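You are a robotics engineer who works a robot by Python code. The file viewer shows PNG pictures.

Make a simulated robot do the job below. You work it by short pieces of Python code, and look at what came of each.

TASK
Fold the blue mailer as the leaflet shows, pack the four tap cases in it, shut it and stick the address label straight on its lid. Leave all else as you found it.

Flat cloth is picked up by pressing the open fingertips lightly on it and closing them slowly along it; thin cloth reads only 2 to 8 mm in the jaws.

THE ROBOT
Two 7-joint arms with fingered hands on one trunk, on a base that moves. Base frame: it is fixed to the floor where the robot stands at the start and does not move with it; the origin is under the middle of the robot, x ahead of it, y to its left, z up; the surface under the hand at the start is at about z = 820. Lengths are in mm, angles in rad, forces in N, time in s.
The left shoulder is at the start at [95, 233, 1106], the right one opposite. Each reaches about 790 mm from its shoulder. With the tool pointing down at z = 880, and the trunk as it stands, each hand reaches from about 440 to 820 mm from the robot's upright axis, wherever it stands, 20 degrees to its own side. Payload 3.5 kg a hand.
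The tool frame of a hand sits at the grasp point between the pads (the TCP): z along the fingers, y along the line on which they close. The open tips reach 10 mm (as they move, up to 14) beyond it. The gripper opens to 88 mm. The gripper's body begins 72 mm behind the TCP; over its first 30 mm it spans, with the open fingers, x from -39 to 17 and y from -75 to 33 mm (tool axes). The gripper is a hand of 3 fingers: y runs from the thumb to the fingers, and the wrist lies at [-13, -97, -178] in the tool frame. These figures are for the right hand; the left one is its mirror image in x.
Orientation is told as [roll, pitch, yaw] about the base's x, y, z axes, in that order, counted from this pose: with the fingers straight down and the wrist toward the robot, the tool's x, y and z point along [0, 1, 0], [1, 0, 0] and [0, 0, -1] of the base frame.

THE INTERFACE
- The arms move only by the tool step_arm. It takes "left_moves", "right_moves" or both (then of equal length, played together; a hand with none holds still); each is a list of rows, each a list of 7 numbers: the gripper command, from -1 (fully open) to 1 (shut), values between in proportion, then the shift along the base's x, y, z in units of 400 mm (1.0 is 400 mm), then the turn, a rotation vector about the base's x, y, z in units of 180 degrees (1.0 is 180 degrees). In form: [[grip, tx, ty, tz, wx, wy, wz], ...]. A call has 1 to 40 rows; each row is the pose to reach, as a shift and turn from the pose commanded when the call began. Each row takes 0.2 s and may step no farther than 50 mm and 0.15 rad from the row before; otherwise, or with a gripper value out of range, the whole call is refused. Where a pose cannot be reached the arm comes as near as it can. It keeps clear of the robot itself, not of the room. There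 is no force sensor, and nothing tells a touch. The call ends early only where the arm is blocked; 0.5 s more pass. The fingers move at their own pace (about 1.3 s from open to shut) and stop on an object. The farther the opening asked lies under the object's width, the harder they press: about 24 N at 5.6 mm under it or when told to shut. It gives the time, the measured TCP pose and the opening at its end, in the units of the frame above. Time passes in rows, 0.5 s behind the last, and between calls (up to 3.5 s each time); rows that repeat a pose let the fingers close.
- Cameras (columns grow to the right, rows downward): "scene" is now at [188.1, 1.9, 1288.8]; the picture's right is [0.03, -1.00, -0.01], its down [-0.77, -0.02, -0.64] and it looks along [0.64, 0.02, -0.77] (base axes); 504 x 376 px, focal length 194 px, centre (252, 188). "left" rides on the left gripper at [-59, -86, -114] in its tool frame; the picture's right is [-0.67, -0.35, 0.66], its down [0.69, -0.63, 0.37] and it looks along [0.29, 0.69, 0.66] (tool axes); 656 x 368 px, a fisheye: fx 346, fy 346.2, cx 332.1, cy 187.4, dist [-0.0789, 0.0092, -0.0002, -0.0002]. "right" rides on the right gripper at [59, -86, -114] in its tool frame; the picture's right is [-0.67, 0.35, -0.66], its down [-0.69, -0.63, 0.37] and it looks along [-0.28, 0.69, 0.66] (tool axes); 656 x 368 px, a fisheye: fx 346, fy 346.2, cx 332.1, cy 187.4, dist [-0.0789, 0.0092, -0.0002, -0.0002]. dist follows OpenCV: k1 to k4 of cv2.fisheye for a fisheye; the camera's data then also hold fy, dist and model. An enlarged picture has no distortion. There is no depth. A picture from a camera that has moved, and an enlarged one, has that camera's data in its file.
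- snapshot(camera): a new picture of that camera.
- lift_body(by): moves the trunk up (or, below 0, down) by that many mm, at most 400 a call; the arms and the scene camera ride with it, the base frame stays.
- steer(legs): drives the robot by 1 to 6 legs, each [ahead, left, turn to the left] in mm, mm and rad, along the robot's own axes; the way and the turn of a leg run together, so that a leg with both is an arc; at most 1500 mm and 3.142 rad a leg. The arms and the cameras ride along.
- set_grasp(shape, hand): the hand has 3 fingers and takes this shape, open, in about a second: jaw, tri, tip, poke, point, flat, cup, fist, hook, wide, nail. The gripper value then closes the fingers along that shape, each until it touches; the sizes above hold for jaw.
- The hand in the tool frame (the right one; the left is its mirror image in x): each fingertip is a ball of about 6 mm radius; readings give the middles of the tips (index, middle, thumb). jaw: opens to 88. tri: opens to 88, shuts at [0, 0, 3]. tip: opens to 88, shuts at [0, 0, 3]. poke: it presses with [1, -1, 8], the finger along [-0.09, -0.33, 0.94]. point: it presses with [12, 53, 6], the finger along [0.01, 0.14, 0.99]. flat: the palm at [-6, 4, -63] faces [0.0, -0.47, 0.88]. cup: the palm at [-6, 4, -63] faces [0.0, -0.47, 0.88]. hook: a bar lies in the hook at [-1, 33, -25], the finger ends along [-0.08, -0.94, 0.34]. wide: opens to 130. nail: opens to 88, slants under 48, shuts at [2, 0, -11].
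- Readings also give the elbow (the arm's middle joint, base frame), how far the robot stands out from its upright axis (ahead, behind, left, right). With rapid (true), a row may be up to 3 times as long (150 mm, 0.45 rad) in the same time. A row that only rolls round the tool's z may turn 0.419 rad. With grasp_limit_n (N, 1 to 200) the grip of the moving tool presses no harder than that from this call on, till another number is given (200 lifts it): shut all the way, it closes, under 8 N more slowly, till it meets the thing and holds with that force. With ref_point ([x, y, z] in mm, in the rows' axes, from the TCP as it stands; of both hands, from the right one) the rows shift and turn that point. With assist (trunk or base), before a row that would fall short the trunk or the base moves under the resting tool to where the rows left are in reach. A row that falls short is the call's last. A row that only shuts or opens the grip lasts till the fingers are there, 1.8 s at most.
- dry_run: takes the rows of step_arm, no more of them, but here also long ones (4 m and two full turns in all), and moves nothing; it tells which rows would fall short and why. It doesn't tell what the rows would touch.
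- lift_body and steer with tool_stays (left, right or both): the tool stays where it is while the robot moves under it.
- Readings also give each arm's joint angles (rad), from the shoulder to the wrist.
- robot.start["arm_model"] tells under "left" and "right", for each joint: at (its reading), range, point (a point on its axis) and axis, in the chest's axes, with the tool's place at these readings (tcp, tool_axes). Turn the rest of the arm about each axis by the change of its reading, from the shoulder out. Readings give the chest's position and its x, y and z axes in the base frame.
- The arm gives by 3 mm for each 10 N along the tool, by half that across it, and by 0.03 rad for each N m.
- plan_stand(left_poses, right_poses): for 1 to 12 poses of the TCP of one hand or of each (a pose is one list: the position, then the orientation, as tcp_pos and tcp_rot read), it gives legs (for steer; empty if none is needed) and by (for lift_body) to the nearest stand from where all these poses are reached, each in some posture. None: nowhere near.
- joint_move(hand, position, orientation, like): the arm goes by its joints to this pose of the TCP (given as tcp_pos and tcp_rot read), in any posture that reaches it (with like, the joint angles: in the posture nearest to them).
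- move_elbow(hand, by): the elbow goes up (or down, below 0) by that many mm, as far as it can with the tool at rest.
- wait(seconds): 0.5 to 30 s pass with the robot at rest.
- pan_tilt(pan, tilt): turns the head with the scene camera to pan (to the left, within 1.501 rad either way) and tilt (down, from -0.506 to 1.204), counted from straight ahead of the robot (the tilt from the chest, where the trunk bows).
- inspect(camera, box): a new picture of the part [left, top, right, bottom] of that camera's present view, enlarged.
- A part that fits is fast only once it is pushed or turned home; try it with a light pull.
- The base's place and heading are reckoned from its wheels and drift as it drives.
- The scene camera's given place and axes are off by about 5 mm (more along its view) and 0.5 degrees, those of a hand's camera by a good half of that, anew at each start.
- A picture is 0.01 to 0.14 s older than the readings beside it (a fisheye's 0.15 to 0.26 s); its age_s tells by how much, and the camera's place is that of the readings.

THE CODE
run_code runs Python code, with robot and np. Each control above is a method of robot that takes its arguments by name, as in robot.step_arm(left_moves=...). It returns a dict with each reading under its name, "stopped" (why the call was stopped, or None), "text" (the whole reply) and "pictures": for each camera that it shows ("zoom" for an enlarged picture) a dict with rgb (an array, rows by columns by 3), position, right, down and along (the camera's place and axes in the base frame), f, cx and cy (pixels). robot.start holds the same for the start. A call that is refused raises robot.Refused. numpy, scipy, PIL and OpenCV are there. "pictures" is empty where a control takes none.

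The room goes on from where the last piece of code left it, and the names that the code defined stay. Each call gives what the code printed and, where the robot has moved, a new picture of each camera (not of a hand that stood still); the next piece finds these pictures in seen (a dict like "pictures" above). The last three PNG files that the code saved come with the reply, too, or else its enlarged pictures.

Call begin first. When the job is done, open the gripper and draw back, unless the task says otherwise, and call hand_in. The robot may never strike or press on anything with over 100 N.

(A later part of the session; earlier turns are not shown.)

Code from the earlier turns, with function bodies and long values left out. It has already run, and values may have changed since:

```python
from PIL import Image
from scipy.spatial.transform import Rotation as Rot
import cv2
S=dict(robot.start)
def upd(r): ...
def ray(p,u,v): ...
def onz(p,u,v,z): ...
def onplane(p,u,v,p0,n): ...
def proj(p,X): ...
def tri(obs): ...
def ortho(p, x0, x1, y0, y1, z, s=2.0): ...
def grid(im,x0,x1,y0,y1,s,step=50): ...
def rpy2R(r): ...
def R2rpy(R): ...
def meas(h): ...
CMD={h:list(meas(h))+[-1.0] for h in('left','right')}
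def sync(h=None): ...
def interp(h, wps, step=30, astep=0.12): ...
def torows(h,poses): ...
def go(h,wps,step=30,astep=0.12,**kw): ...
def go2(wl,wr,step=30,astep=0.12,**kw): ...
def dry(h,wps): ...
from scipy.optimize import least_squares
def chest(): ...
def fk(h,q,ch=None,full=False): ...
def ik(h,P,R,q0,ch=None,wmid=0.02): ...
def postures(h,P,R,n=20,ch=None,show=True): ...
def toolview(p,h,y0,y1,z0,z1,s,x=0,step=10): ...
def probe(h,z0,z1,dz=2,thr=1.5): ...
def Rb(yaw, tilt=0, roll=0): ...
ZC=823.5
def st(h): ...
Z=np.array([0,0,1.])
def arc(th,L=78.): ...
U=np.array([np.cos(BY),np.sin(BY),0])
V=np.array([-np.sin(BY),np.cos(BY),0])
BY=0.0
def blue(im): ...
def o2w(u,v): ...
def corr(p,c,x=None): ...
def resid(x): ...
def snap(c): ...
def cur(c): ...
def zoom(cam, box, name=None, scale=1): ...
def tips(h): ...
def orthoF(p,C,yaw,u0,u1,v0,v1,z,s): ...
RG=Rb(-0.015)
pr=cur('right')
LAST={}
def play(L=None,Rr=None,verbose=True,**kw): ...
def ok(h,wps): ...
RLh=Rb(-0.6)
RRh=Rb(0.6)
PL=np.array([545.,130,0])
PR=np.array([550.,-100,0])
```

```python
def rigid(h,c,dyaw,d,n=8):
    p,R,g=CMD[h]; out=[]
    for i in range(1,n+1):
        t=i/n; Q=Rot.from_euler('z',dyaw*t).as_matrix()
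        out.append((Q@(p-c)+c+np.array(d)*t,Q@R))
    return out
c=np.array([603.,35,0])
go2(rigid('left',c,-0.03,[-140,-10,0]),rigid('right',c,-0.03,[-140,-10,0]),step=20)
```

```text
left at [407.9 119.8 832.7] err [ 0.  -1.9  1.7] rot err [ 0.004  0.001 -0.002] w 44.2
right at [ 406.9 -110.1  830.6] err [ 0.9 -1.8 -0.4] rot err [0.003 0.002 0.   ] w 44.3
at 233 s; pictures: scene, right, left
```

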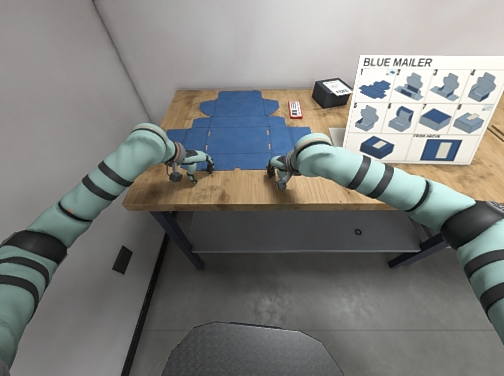

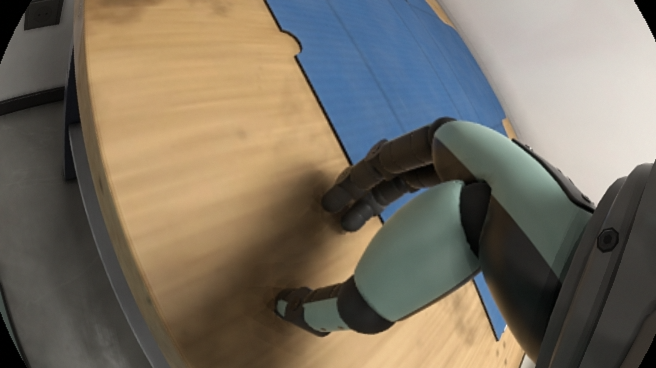

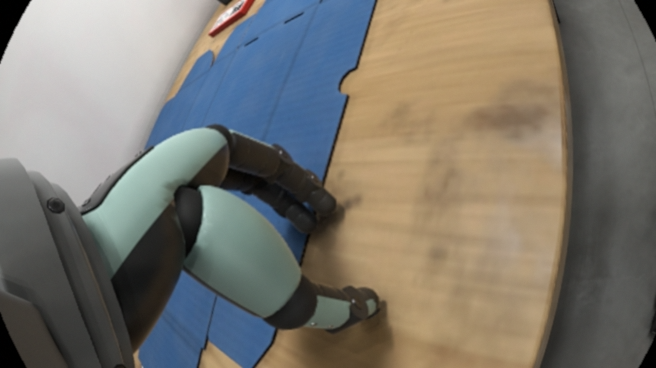

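```python
PL=np.array([535.,130,0]);PR=np.array([540.,-90,0])
go2([(CMD['left'][0]+40*Z,None),(PL+860*Z,RLh)],[(CMD['right'][0]+40*Z,None),(PR+860*Z,RRh)],step=30)
for h in('left','right'):
    upd(robot.set_grasp(shape='wide',hand=h)); CMD[h][2]=-1
upd(robot.wait(seconds=1)); sync()
print(S['left_fingertips'],S['right_fingertips'])
go2([(PL+828*Z,RLh)],[(PR+828*Z,RRh)],step=10)
for z in (822,819,816):
    go2([(PL+z*Z,RLh)],[(PR+z*Z,RRh)],step=10)
print(S['left_fingertips'],S['right_fingertips'])
```

```text
left at [537.6 128.6 862.5] err [ 2.6 -1.4  2.5] rot err [ 0.003  0.003 -0.002] w 44.3
right at [542.2 -89.3 857.2] err [ 2.2  0.7 -2.8] rot err [ 0.003  0.003 -0.   ] w 44.3
[[-4.7, 70.2, -12.0], [9.0, 71.5, -10.6], [0.7, -70.7, -12.9]] [[4.8, 70.6, -11.4], [-10.3, 71.0, -11.2], [-0.9, -71.1, -13.2]]
left at [533.7 132.1 827.2] err [-1.3  2.1 -0.8] rot err [-0.004 -0.006 -0.004] w 129.8
right at [539.6 -91.1 829.5] err [-0.4 -1.1  1.5] rot err [ 0.003  0.003 -0.   ] w 129.3
left at [534.4 131.3 821.1] err [-0.6  1.3 -0.9] rot err [-0.002 -0.007 -0.004] w 129.8
right at [540.2 -91.4 822.2] err [ 0.2 -1.4  0.2] rot err [ 0.003  0.003 -0.   ] w 129.3
left at [533.4 130.9 817.3] err [-1.6  0.9 -1.7] rot err [-0.004 -0.006 -0.004] w 129.8
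right at [540.9 -91.4 820.6] err [ 0.9 -1.4  1.6] rot err [ 0.003  0.003 -0.   ] w 129.3
left at [534.4 131.4 815.7] err [-0.6  1.4 -0.3] rot err [-0.007 -0.01  -0.003] w 129.8
right at [539.4 -92.  817.2] err [-0.6 -2.   1.2] rot err [ 0.003  0.003 -0.   ] w 129.3
[[-4.7, 70.2, -12.0], [8.9, 71.1, -12.1], [0.7, -70.7, -12.9]] [[4.8, 70.6, -11.4], [-10.3, 71.0, -11.2], [-0.9, -71.1, -13.2]]
at 243 s; pictures: scene, right, left
```

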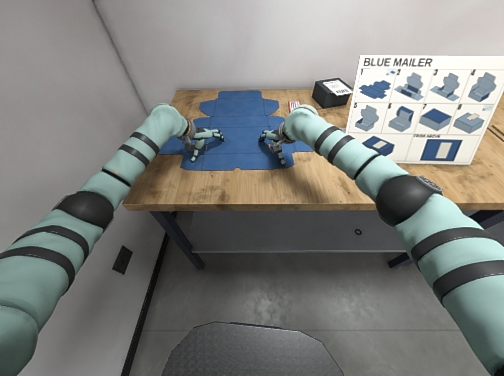

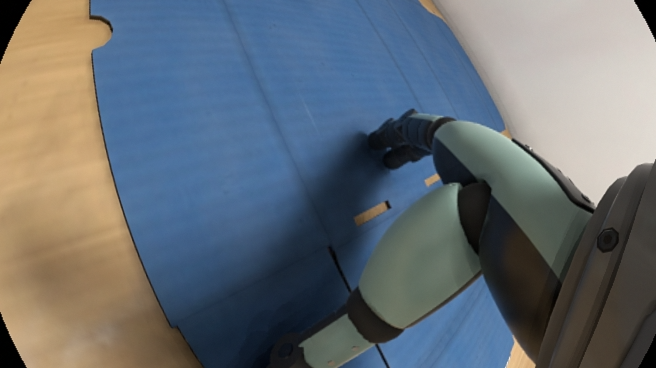

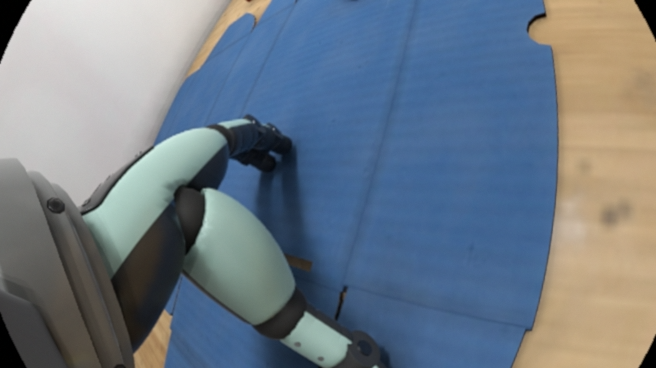

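```python
go2([(PL+813.5*Z,RLh)],[(PR+814*Z,RRh)],step=10)
print(S['left_fingertips'],S['right_fingertips'])
go2(rigid('left',c,-0.01,[-40,0,0],4),rigid('right',c,-0.01,[-40,0,0],4),step=20)
```

```text
left at [534.7 131.1 815.3] err [-0.3  1.1  1.8] rot err [-0.009 -0.013  0.001] w 129.7
right at [540.1 -91.6 817. ] err [ 0.1 -1.6  3. ] rot err [0.004 0.    0.   ] w 129.3
[[-4.7, 70.2, -12.0], [8.6, 72.0, -12.8], [-0.4, -71.3, -13.8]] [[4.8, 70.6, -11.4], [-8.8, 70.9, -11.2], [-0.9, -71.1, -13.2]]
left at [493.6 130.4 816.2] err [-2.4 -0.3  2.7] rot err [-0.005 -0.01  -0.001] w 129.4
right at [497.3 -92.1 816.9] err [-1.5 -2.7  2.9] rot err [ 0.006 -0.003  0.002] w 129.3
at 246 s; pictures: scene, right, left
```

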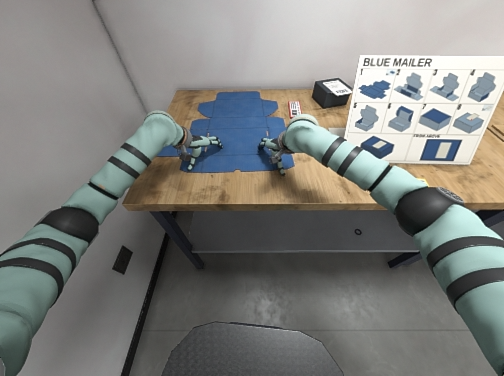

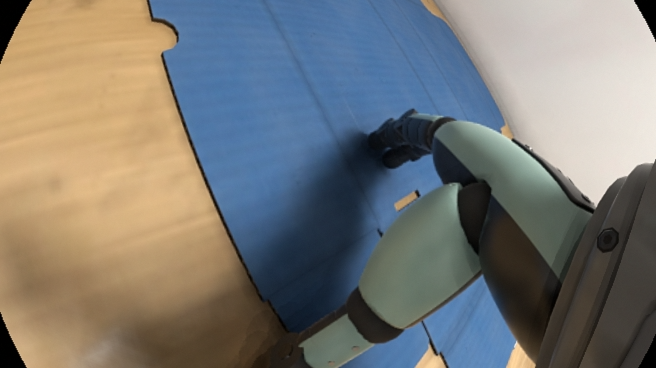

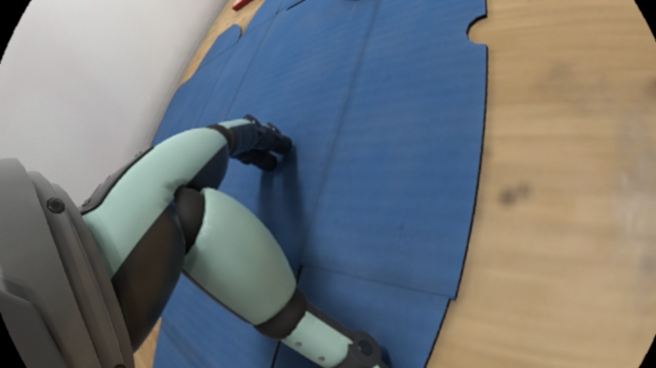

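```python
go2([(CMD['left'][0]+50*Z,None),([480,230,900],Rb(-0.1))],[(CMD['right'][0]+50*Z,None),([500,-180,900],Rb(0.25))],step=30)
for h in('left','right'):
    upd(robot.set_grasp(shape='nail',hand=h)); CMD[h][2]=-1
upd(robot.steer(legs=[[120,0,0]])); sync()
go2([(None,None,0.0)],[(None,None,0.0)])
pl=snap('left');pr=snap('right')
Image.fromarray(np.hstack([grid(ortho(pl,520,780,100,380,ZC,2.2),520,780,100,380,2.2,20),grid(ortho(pr,520,780,-300,-20,ZC,2.2),520,780,-300,-20,2.2,20)])).save('a.png')
print(S['left_elbow'],S['right_elbow'])
```

```text
left at [479.5 230.7 897.8] err [-0.5  0.7 -2.2] rot err [ 0.    -0.009  0.003] w 129.6
right at [ 500.1 -181.8  903.8] err [ 0.1 -1.8  3.8] rot err [ 0.001 -0.006 -0.004] w 128.9
left at [599.8 229.6 898. ] err [ 0.2  0.  -0.5] rot err [0. 0. 0.] w 44.5
right at [ 620.7 -183.1  904. ] err [ 0.5 -1.1  0.2] rot err [0.002 0.001 0.   ] w 45.4
[250.2, 363.2, 986.0] [330.5, -430.0, 1046.5]
at 253 s; pictures: scene, right, left, a.png
```

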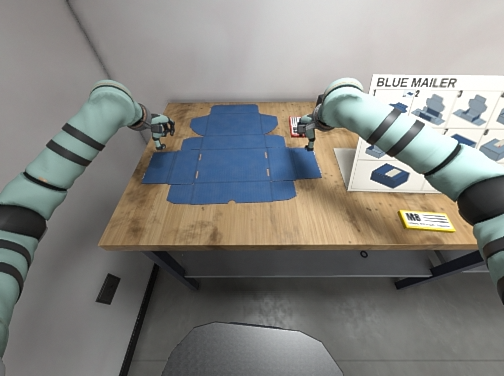

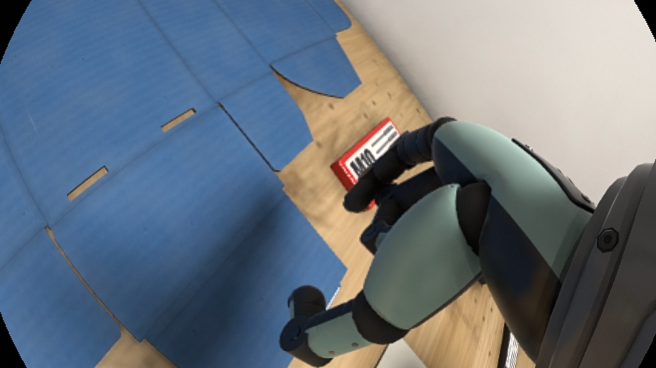

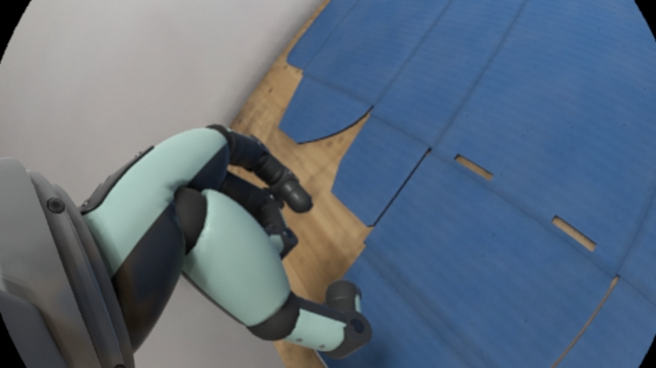

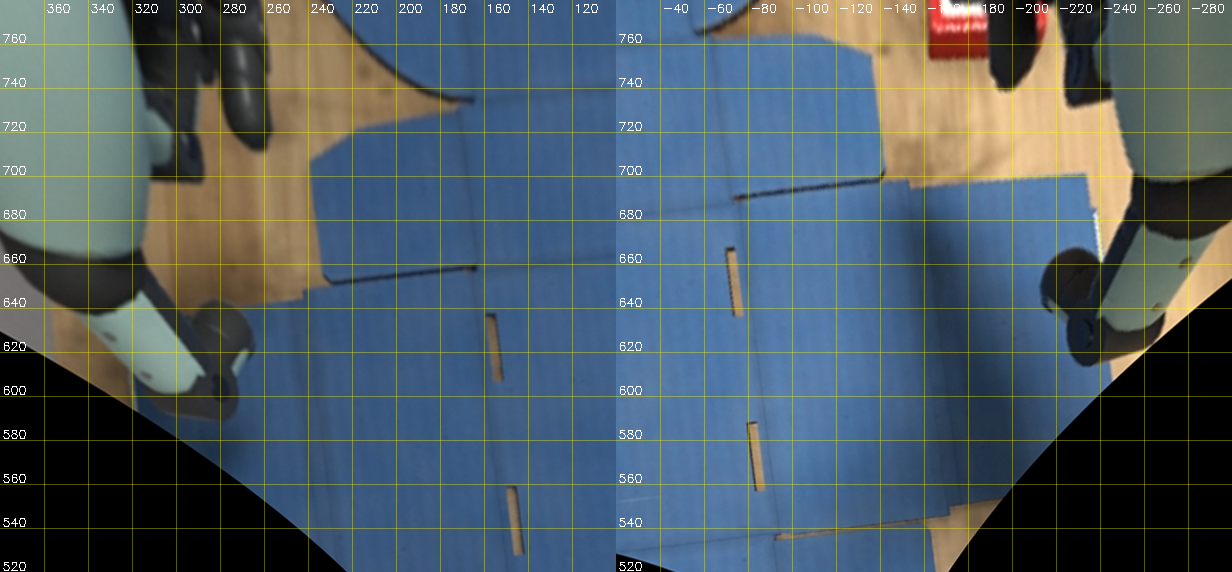

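```python
RLh=Rb(0.0,-0.1); RRh=Rb(0.2,-0.1)
PL=np.array([624.,254,0]);PR=np.array([680.,-192,0])
assert ok('left',[(PL+850*Z,RLh),(PL+816*Z,RLh)]) and ok('right',[(PR+850*Z,RRh),(PR+816*Z,RRh)])
go2([(PL+835*Z,RLh)],[(PR+835*Z,RRh)],step=20); sync()
go2([(PL+818*Z,RLh)],[(PR+818*Z,RRh)],step=5)
```

```text
left at [624.4 252.  836.2] err [ 0.4 -2.   1.2] rot err [-0.001 -0.002 -0.001] w 44.9
right at [ 682.  -192.3  837.3] err [ 2.  -0.3  2.3] rot err [ 0.    -0.001  0.004] w 44.0
left at [624.  254.  818.9] err [0.  0.  0.9] rot err [-0.    -0.003 -0.001] w 44.6
right at [ 678.7 -192.8  818.5] err [-1.3 -0.8  0.5] rot err [ 0.002  0.    -0.004] w 44.4
at 257 s; pictures: scene, right, left
```

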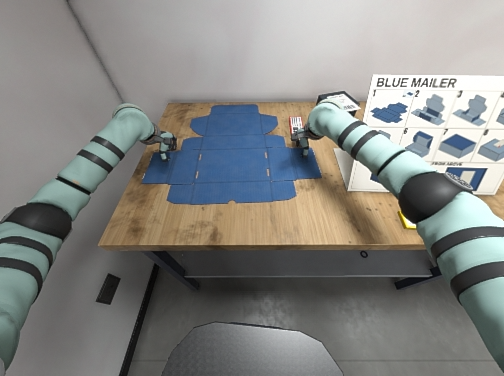

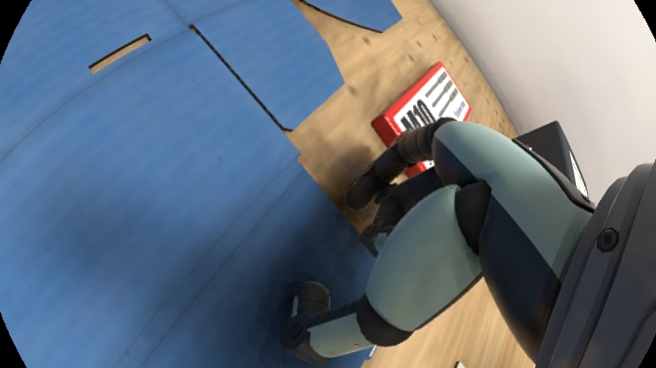

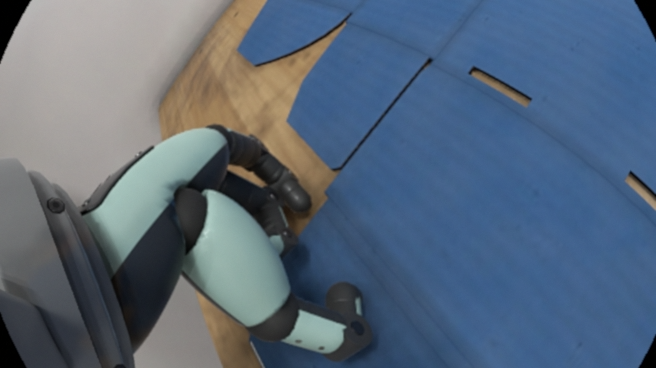

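```python
go2([(PL+817.3*Z,RLh)],[(PR+817.3*Z,RRh)],step=5,verbose=False)
go2([(PL+[-115,-10,817.3],RLh)],[(PR+[-143,-10,817.3],RRh)],step=12)
print(S['left_elbow'],S['right_elbow'])
```

```text
left at [509.2 244.5 816.8] err [ 0.2  0.5 -0.5] rot err [-0.    -0.007 -0.001] w 44.1
right at [ 537.4 -199.8  818.5] err [0.4 2.2 1.2] rot err [ 0.003 -0.011 -0.005] w 43.5
[178.4, 401.5, 960.3] [296.9, -470.4, 1004.7]
at 260 s; pictures: scene, right, left
```

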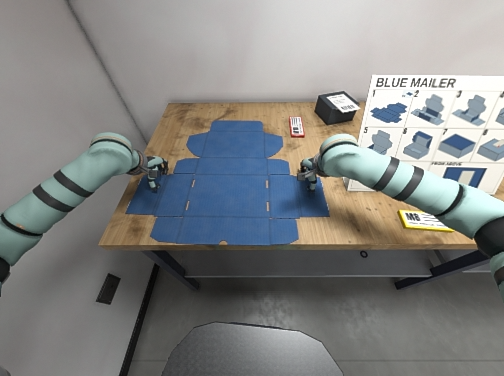

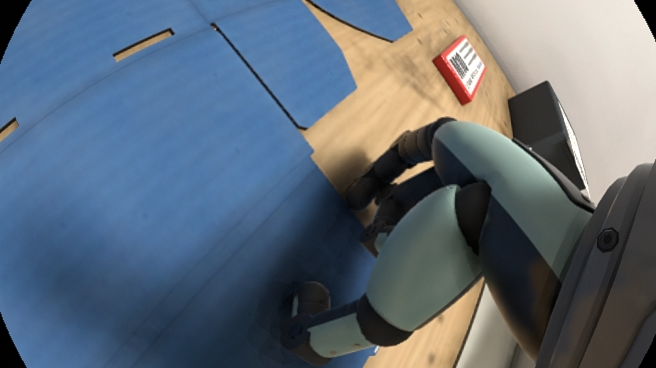

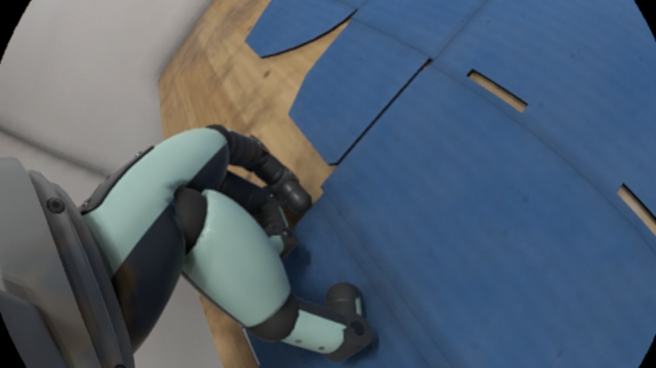

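```python
d=np.array([-104,-55,0.])
assert ok('left',[(CMD['left'][0]+d,None)]) and ok('right',[(CMD['right'][0]+d,None)])
go2([(CMD['left'][0]+d,None)],[(CMD['right'][0]+d,None)],step=10)
print(S['left_elbow'],S['right_elbow'])
```

```text
left at [405.1 190.6 817.2] err [ 0.1  1.6 -0.1] rot err [-0.    -0.007 -0.   ] w 43.8
right at [ 431.2 -256.   818.7] err [-1.8  1.   1.4] rot err [ 0.003 -0.009 -0.005] w 43.7
[141.2, 419.3, 958.6] [232.6, -544.2, 1020.5]
at 263 s; pictures: scene, right, left
```

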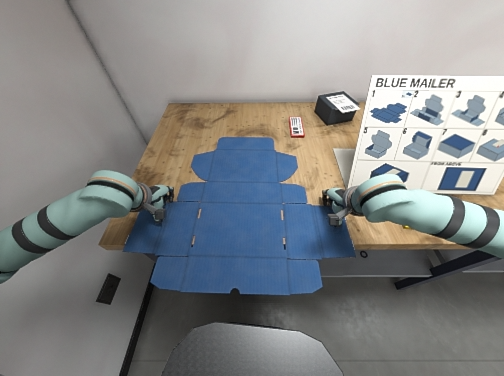

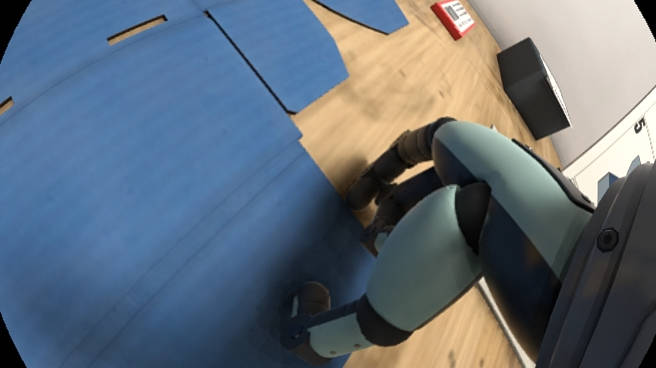

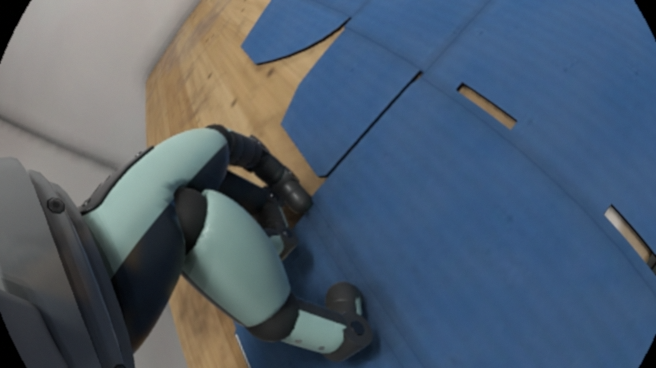

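```python
go2([(CMD['left'][0]+[4,0,2],None),(CMD['left'][0]+[4,0,60],None),([470,130,960],Rb(-0.7))],[(CMD['right'][0]+[4,0,2],None),(CMD['right'][0]+[4,0,60],None),([470,-220,960],Rb(0.7))],step=30)
upd(robot.steer(legs=[[-200,0,0]])); sync()
def T(R=np.eye(3),t=(0,0,0)):
    M=np.eye(4); M[:3,:3]=R; M[:3,3]=t; return M
def Rx(a): return Rot.from_euler('x',a).as_matrix()
def Ry(a): return Rot.from_euler('y',a).as_matrix()
def Rz(a): return Rot.from_euler('z',a).as_matrix()
BOX=dict(x=372,y=-30,yaw=0.06,z=822.5,front=0,back=0,lid=0,tuck=0,dl=0,dr=0,efl=0,efr=0,ebl=0,ebr=0,sl=0,sr=0,il=0,ir=0,pitch=0,roll=0)
def child(M,pos,yaw,ang):
    # child's local +x points away from the hinge, hinge = local y ; ang in degrees, + = up/inward
    return M@T(Rz(yaw),pos)@T(Ry(-np.radians(ang)))
def frames(b):
    F={}; F['base']=T(Rz(b['yaw'])@Ry(np.radians(b['pitch']))@Rx(np.radians(b['roll'])),(b['x'],b['y'],b['z']))
    F['front']=child(F['base'],(-75.5,0,0),np.pi,b['front']); F['back']=child(F['base'],(75.5,0,0),0,b['back'])
    F['efl']=child(F['front'],(0,-115.5,0),-np.pi/2,b['efl']); F['efr']=child(F['front'],(0,115.5,0),np.pi/2,b['efr'])
    F['ebl']=child(F['back'],(0,115.5,0),np.pi/2,b['ebl']); F['ebr']=child(F['back'],(0,-115.5,0),-np.pi/2,b['ebr'])
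    F['lid']=child(F['back'],(77.5,0,0),0,b['lid']); F['tuck']=child(F['lid'],(146,0,0),0,b['tuck'])
    F['dl']=child(F['lid'],(0,107.5,0),np.pi/2,b['dl']); F['dr']=child(F['lid'],(0,-107.5,0),-np.pi/2,b['dr'])
    for k,sg in(('l',1),('r',-1)):
        F['s'+k]=child(F['base'],(0,118*sg,0),np.pi/2*sg,b['s'+k])
        F['t'+k]=child(F['s'+k],(77.5,0,0),0,b['i'+k]/2); F['i'+k]=child(F['t'+k],(7,0,0),0,b['i'+k]/2)
    return F
def rect(L,w): return [(0,-w),(L,-w),(L,w),(0,w)]
def mir(P): return [(a,-b) for a,b in P]
ear=[(0,2),(68,2),(70,4),(70,61),(46,73),(0,75)]
dust=[(0,0),(15,2),(35,13),(55,38),(67,60),(67,114),(0,138)]
POLY=dict(base=[(-75.5,-118),(75.5,-118),(75.5,118),(-75.5,118)],front=[(0,-115.5),(77.5,-115.5),(77.5,-11),(67,-5),(67,5),(77.5,11),(77.5,115.5),(0,115.5)],back=rect(77.5,115.5),
 efl=ear,efr=mir(ear),ebl=mir(ear),ebr=ear,lid=rect(146,107.5),tuck=[(0,-102.5),(52,-102.5),(65,-97),(70,-84),(70,84),(65,97),(52,102.5),(0,102.5)],dl=mir(dust),dr=dust,
 sl=rect(77.5,76.5),sr=rect(77.5,76.5),tl=rect(7,73),tr=rect(7,73),il=[(0,-72.5),(74,-70),(74,70),(0,72.5)],ir=[(0,-72.5),(74,-70),(74,70),(0,72.5)])
SLOTS=[[(u0,v0),(u0+31,v0),(u0+31,v0+4.5),(u0,v0+4.5)] for u0 in(-55,24) for v0 in(110.2,-114.7)]
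def W(name,a,b_,n=0,b=None):
    return (frames(b or BOX)[name]@np.array([a,b_,n,1.]))[:3]
def overlay(p,b=None,scale=2,only=None):
    b=b or BOX; F=frames(b); im=cv2.resize(p['rgb'],None,fx=scale,fy=scale,interpolation=cv2.INTER_CUBIC)
    for k,P in list(POLY.items())+[('base',s) for s in SLOTS]:
        if only and k not in only: continue
        P=np.array(P+[P[0]],float); Q=np.vstack([np.linspace(P[i],P[i+1],10) for i in range(len(P)-1)])
        X=(F[k]@np.c_[Q,np.zeros(len(Q)),np.ones(len(Q))].T).T[:,:3]
        if ((X-p['position'])@p['along']).min()<5: continue
        uv=(proj(p,X)+0.5)*scale-0.5
        cv2.polylines(im,[np.round(uv*8).astype(np.int32)],False,(255,255,0),1,cv2.LINE_AA,3)
    return im
def save(im,n='a.png'): Image.fromarray(im).save(n)
def zbox(cam,pts,m=10):
    p=snap(cam); uv=proj(p,pts); H,Wd=p['rgb'].shape[:2]
    return zoom(cam,[max(0,uv[:,0].min()-m),max(0,uv[:,1].min()-m),min(Wd,uv[:,0].max()+m),min(H,uv[:,1].max()+m)])
pl=snap('left');pr=snap('right')
save(np.vstack([overlay(pl),overlay(pr)]))
```

```text
left at [471.2 131.5 958. ] err [ 1.2  1.5 -2. ] rot err [-0.003 -0.    -0.002] w 43.7
right at [ 468.  -219.4  958.3] err [-2.   0.6 -1.7] rot err [-0.004  0.006 -0.007] w 44.2
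at 268 s; pictures: scene, right, left, a.png
```

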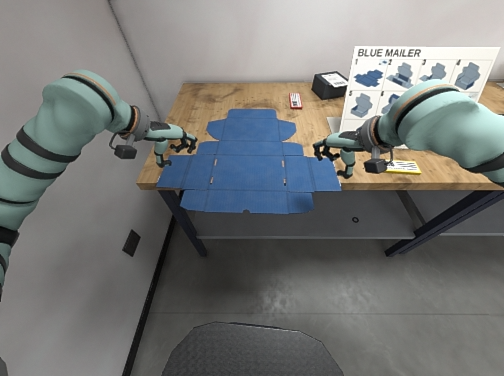

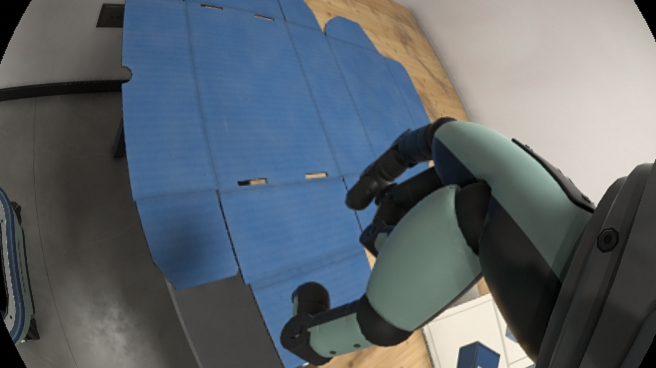

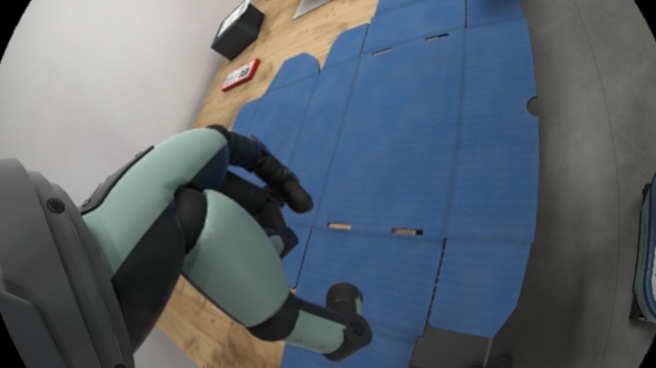

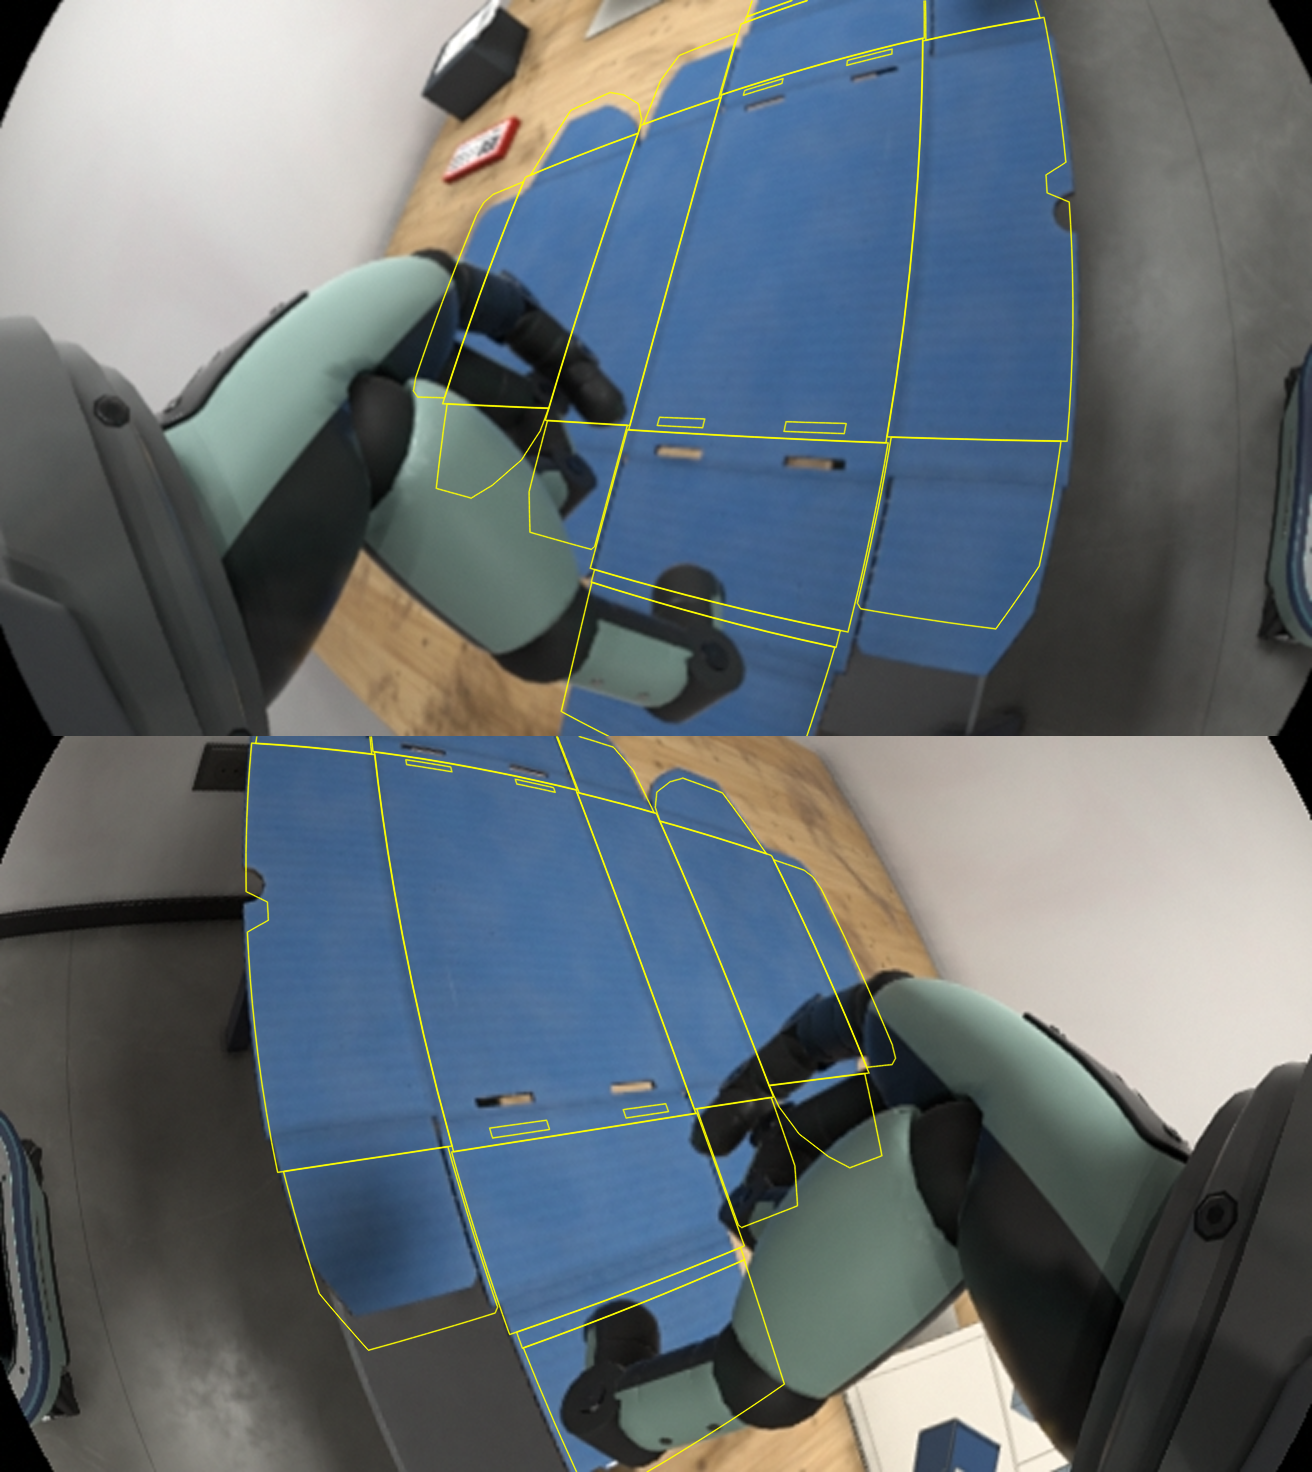

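```python
def fit(obs,free,b=None,upd_=True):
    b=dict(b or BOX)
    def f(x):
        bb=dict(b); bb.update(zip(free,x)); F=frames(bb); out=[]
        for p,name,(a,c_),(u,v) in obs:
            X=(F[name]@np.array([a,c_,0,1.]))[:3]; o,d=ray(p,u,v); e=X-o; out+=list(e-(e@d)*d)
        return np.array(out)
    s=least_squares(f,[b[k] for k in free],x_scale=[0.01 if k=='yaw' else 1 for k in free])
    b.update(zip(free,s.x)); print({k:round(float(b[k]),3) for k in free},'res',np.round(np.linalg.norm(s.fun.reshape(-1,3),axis=1),1))
    if upd_: BOX.update(b)
    return b
SL=dict(lf=(-39.5,112.5),lb=(39.5,112.5),rf=(-39.5,-112.5),rb=(39.5,-112.5))
fit([(pl,'base',SL['lf'],(407,231.5)),(pl,'base',SL['lb'],(339.5,226.5)),(pl,'base',SL['rb'],(382,52)),(pl,'base',SL['rf'],(437,37)),
     (pr,'base',SL['rf'],(253,182)),(pr,'base',SL['rb'],(316,175.5)),(pr,'base',SL['lf'],(212,7)),(pr,'base',SL['lb'],(264,17.5))],['x','y','yaw'])
def setB():
    global BY,U,V
    BY=BOX['yaw']; U=np.array([np.cos(BY),np.sin(BY),0]);V=np.array([-np.sin(BY),np.cos(BY),0])
def B(u,v,z=0): return np.array([BOX['x'],BOX['y'],BOX['z']])+u*U+v*V+z*Z
setB()
TH=np.array([0.,-28,-11])  # thumb tip centre, nail shape, grip 0
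def at(tip,R,off): return (np.array(tip)-R@np.array(off),R)
def frontpt(ang,r=66,gap=8,v=-45):
    a=np.radians(ang); return B(-75.5,v)+r*(-np.cos(a)*U+np.sin(a)*Z)+gap*(-np.sin(a)*U-np.cos(a)*Z)
wp=[at(frontpt(0,100,14),Rb(0,0.5),TH),at(frontpt(0,66,14),Rb(0,0.5),TH)]+[at(frontpt(a),Rb(0,0.5-0.5*a/120),TH) for a in (0,30,60,90,120)]
print(ok('right',wp))
RLh=Rb(-np.pi/2+0.3)
print(ok('left',[(B(45,40,40),RLh),(B(45,40,5),RLh)]))
```

```text
{'x': 368.216, 'y': -15.527, 'yaw': 0.055} res [1.8 2.5 2.5 1.9 1.6 1.4 1.9 1.6]
True
True
at 268 s; pictures: scene
```

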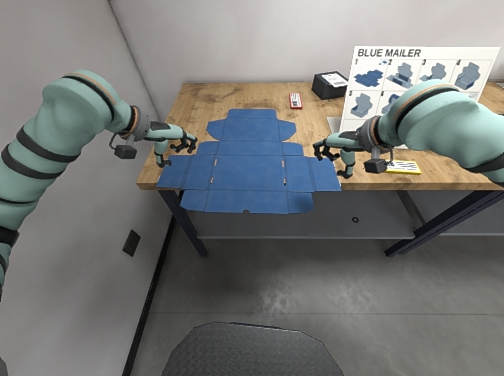

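```python
upd(robot.set_grasp(shape='jaw',hand='left')); CMD['left'][2]=-1; sync()
go('left',[(B(45,50,100),RLh),(B(45,50,25),RLh)],step=30); sync('left')
go('left',[(B(45,50,5),RLh)],step=6)
p1=at(frontpt(0,110,14),Rb(0,0.5),TH)
go('right',[(p1[0]+90*Z,p1[1]),p1],step=30); sync('right')
go('right',[at(frontpt(0,66,12),Rb(0,0.5),TH)],step=15)
print(S['right_elbow'],S['right_joint angles'])
```

```text
left at [410.   36.4 848. ] err [-0.4 -0.5  0.5] rot err [ 0.    -0.003 -0.005] w 80.8
left at [410.2  38.8 830.8] err [-0.2  1.9  3.3] rot err [-0.013 -0.007  0.007] w 80.4
right at [214.8 -68.4 812.1] err [-0.5  0.6 -0.2] rot err [-0.001 -0.     0.002] w 44.2
right at [257.5 -69.  815.1] err [-1.7 -2.4  0.8] rot err [-0.002  0.001  0.002] w 44.2
[123.2, -373.0, 966.5] [1.258, 0.524, -1.454, 2.018, 0.614, -2.058, 2.405]
at 276 s; pictures: scene, right, left
```

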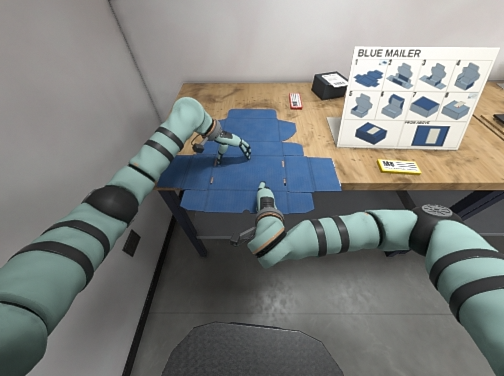

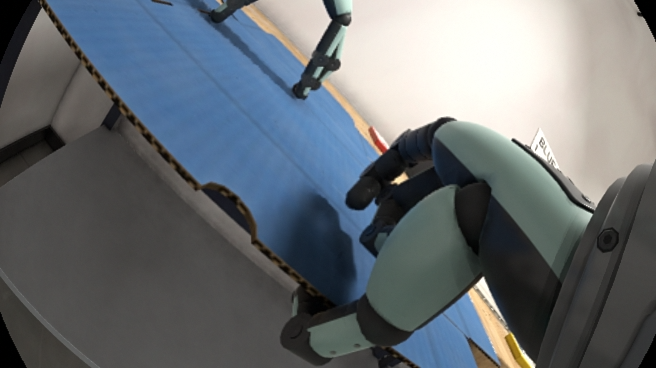

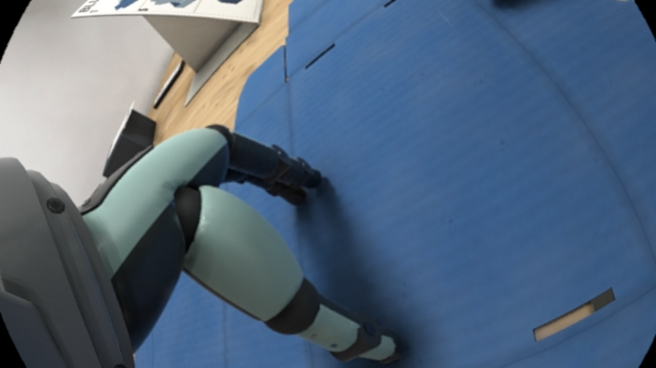

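```python
go('right',[at(frontpt(a),Rb(0,0.5-0.5*a/120),TH) for a in range(0,51,5)],step=15)
print(st('left'))
BOX['front']=50
save(np.vstack([overlay(snap('left'),scale=1),overlay(snap('right'),scale=1)]))
```

```text
right at [273.7 -68.8 864.6] err [-3.1 -3.1 -0.8] rot err [ 0.004 -0.002 -0.002] w 44.0
left cmd [410.4  36.9 827.5] err [0.6 1.7 7.4] rot [0.009 0.    0.011] tips [[-4.9, 49.5, 2.3], [9.3, 50.6, 2.8], [0.4, -50.0, 0.6]]
at 281 s; pictures: scene, right, a.png
```

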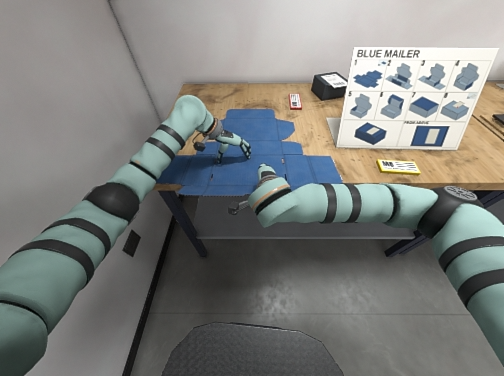

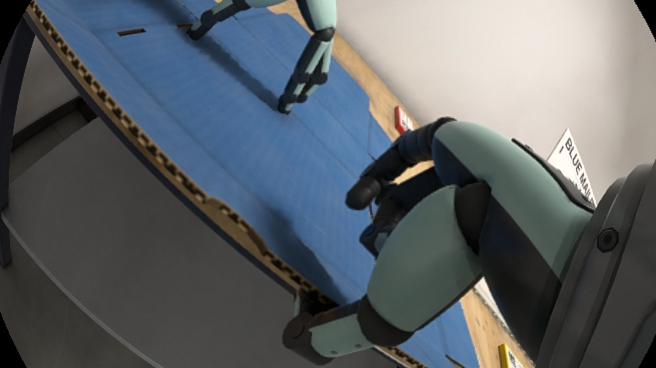

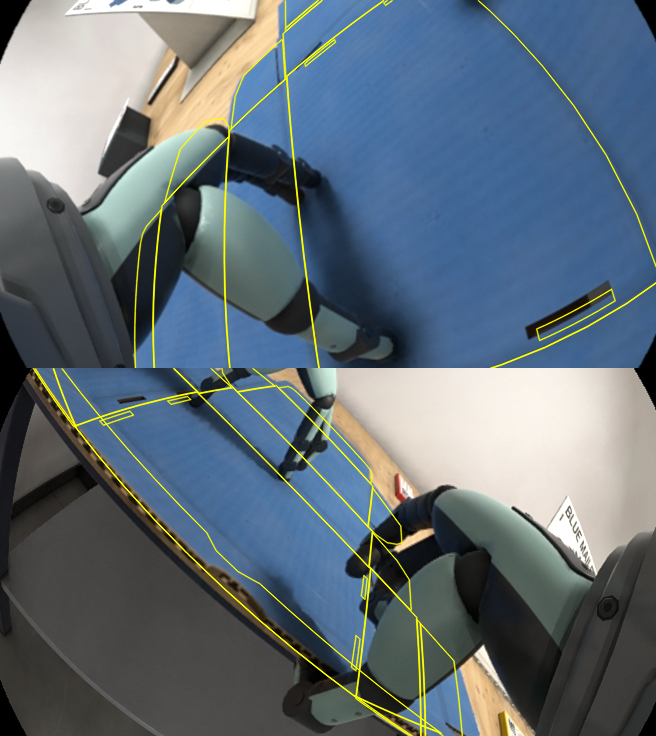

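```python
go('right',[at(frontpt(a),Rb(0,0.5-0.5*a/120),TH) for a in (40,30,20,10,5)],step=15)
print(st('left'))
RLh=Rb(-np.pi/2+0.1)
go('left',[(B(45,50,25),None),(B(-8,55,25),RLh)],step=15); sync('left')
go('left',[(B(-8,55,4),RLh)],step=6)
BOX['front']=10
pl=snap('left');pr=snap('right')
save(np.vstack([overlay(pl,scale=1),overlay(pr,scale=1)]))
```

```text
right at [258.4 -68.1 824. ] err [-0.4 -1.5  0.6] rot err [ 0.001 -0.002 -0.003] w 44.0
left cmd [410.4  36.9 827.5] err [-0.3  0.   3.9] rot [-0.013 -0.007  0.004] tips [[-4.9, 49.5, 2.3], [9.2, 49.8, 2.6], [-0.8, -48.6, 2.3]]
left at [357.6  40.4 846.4] err [ 0.4  1.5 -1.1] rot err [-0.002 -0.     0.007] w 87.7
left at [357.8  39.3 830.5] err [0.6 0.4 4. ] rot err [-0.013 -0.004 -0.   ] w 87.0
at 288 s; pictures: scene, right, left, a.png
```

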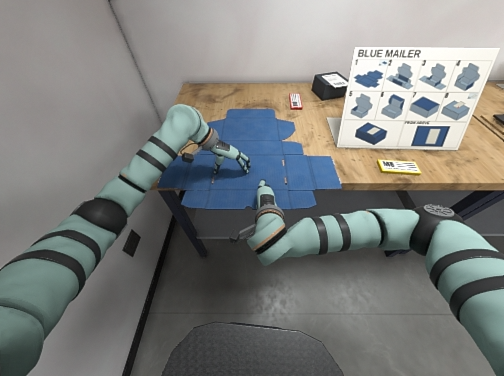

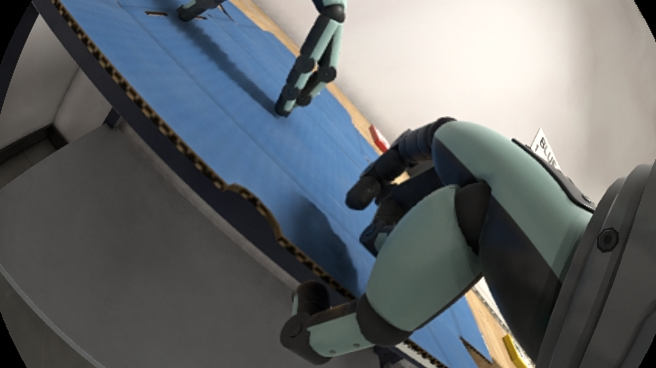

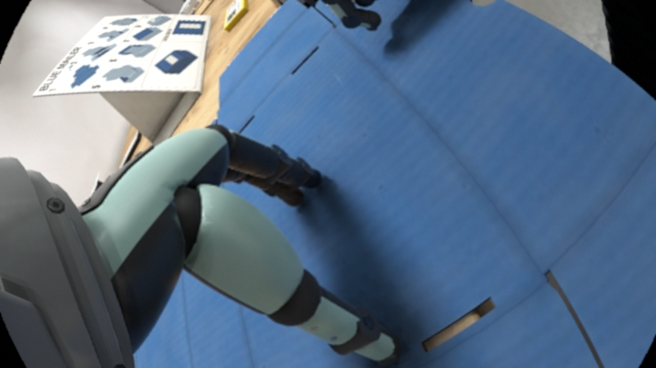

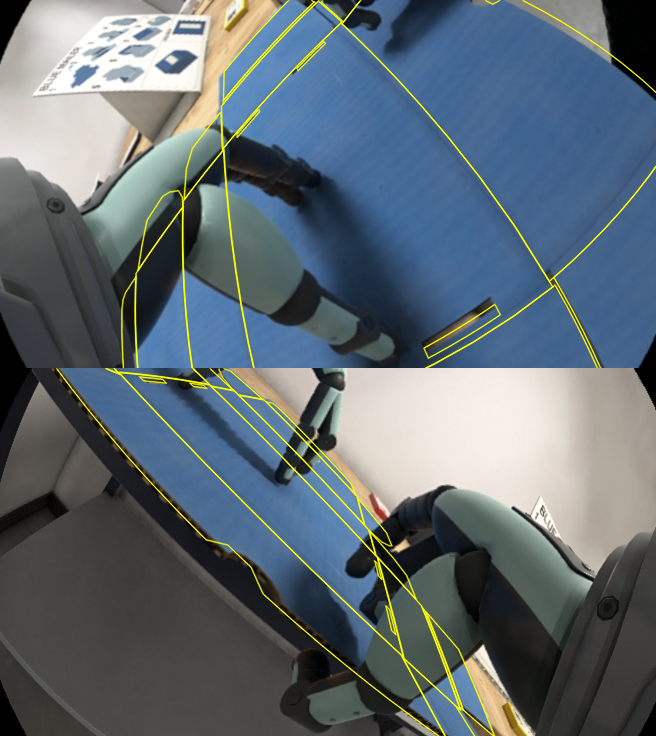

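```python
fit([(pl,'base',SL['lf'],(458,323)),(pl,'base',SL['rf'],(305.5,60)),(pl,'base',SL['rb'],(246,126)),(pr,'base',SL['lf'],(155,13)),(pr,'front',(77.5,11),(280,237)),(pr,'front',(77.5,-11),(225,185)),(pl,'front',(77.5,-11),(497,1))],['x','y','yaw','front'])
setB()
go('right',[at(frontpt(a),Rb(0,0.5-0.5*a/120),TH) for a in range(10,61,5)],step=15); print(st('left'))
go('right',[at(frontpt(a),Rb(0,0.5-0.5*a/120),TH) for a in range(65,91,5)],step=15); print(st('left'))
BOX['front']=90
pl=snap('left');pr=snap('right')
save(np.vstack([overlay(pl,scale=1),overlay(pr,scale=1)]))
```

```text
{'x': 371.598, 'y': -17.841, 'yaw': 0.081, 'front': 9.017} res [1.  1.2 2.9 1.6 0.7 0.9 4. ]
right at [290.7 -69.3 870.6] err [ 0.8  0.3 -1.3] rot err [ 0.002 -0.003 -0.004] w 44.0
left cmd [357.2  38.9 826.5] err [ 0.5 -0.3  5.4] rot [-0.017 -0.008  0.003] tips [[-4.9, 49.5, 2.3], [9.2, 51.0, 2.8], [0.8, -50.2, 1.5]]
right at [321.4 -67.7 881.2] err [ 0.3 -0.6  0.1] rot err [ 0.003 -0.001 -0.002] w 44.0
left cmd [357.2  38.9 826.5] err [-0.1 -1.6  5.6] rot [-0.016 -0.006  0.003] tips [[-4.9, 49.5, 2.3], [9.4, 51.0, 3.0], [-0.6, -50.8, 1.6]]
at 292 s; pictures: scene, right, a.png
```

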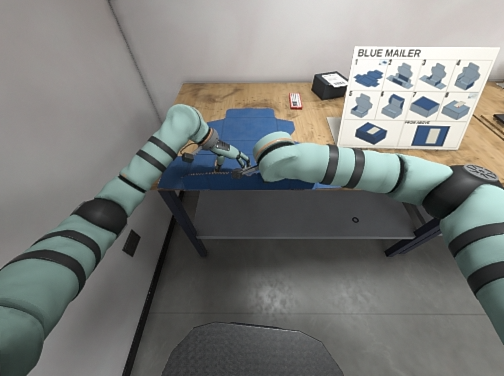

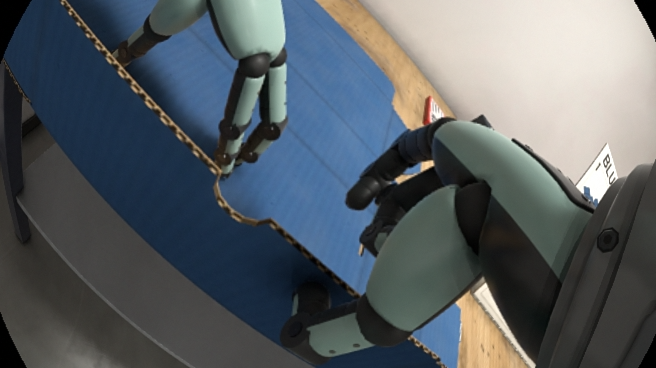

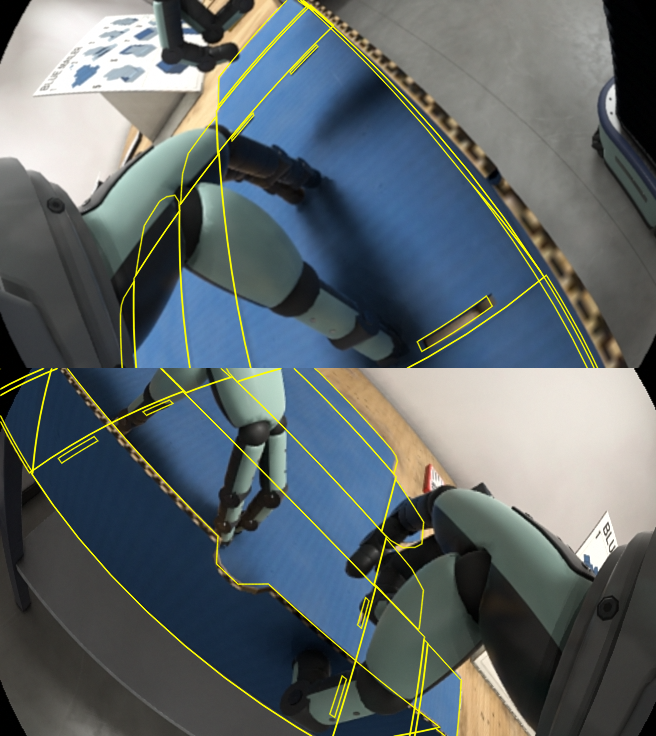

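```python
go('right',[at(frontpt(a),Rb(0,0.5-0.5*a/120),TH) for a in (95,100,105,110,113)],step=15); print(st('left'))
BOX['front']=112; p1=snap('right'); i1=overlay(p1,scale=1)
go('right',[at(frontpt(a),Rb(0,0.1),TH) for a in (100,90,80,70)],step=15)
BOX['front']=90; pr=snap('right'); pl=snap('left')
save(np.vstack([i1,overlay(pr,scale=1)]))
```

```text
right at [347.7 -66.5 875.1] err [ 1.1 -1.5 -1.1] rot err [ 0.004 -0.002 -0.001] w 44.3
left cmd [357.2  38.9 826.5] err [ 0.  -1.9  5.7] rot [-0.016 -0.006  0.004] tips [[-4.9, 49.5, 2.3], [8.8, 50.2, 2.8], [-0.4, -50.4, 0.8]]
right at [300.2 -69.3 872. ] err [ 1.3 -0.4 -1.6] rot err [ 0.005 -0.002 -0.   ] w 44.2
at 295 s; pictures: scene, right, a.png
```

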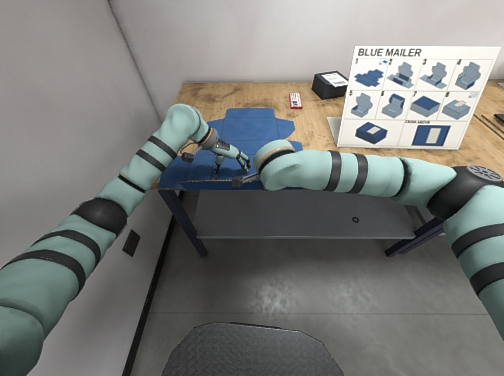

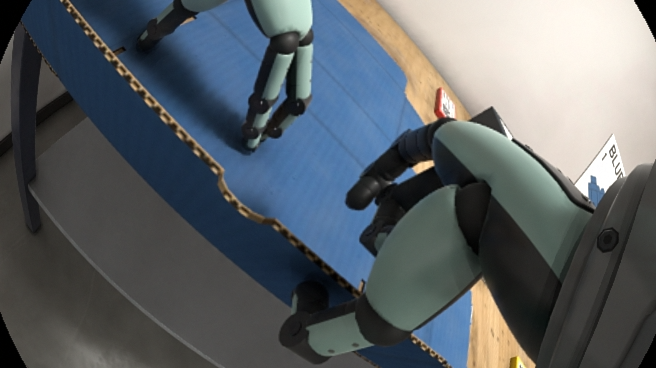

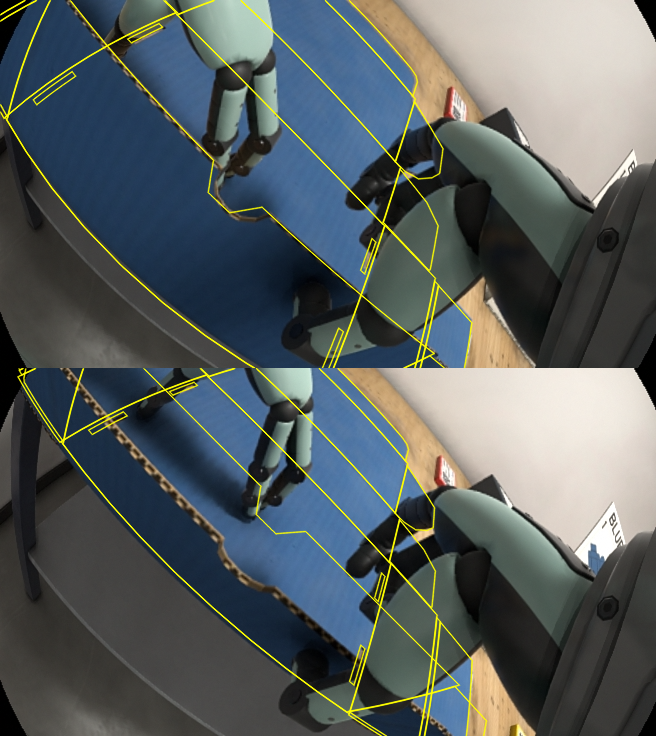

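```python
go('right',[at(frontpt(a),Rb(0,t),TH) for a,t in ((60,0.15),(50,0.2),(42,0.25))],step=15)
pr=snap('right')
ims=[]
BOX['front']=60
save(overlay(pr,scale=2,only=['front']))
```

```text
right at [276.1 -72.5 857.1] err [ 0.6 -1.7  0.1] rot err [-0.001 -0.006  0.001] w 44.2
at 296 s; pictures: scene, right, a.png
```

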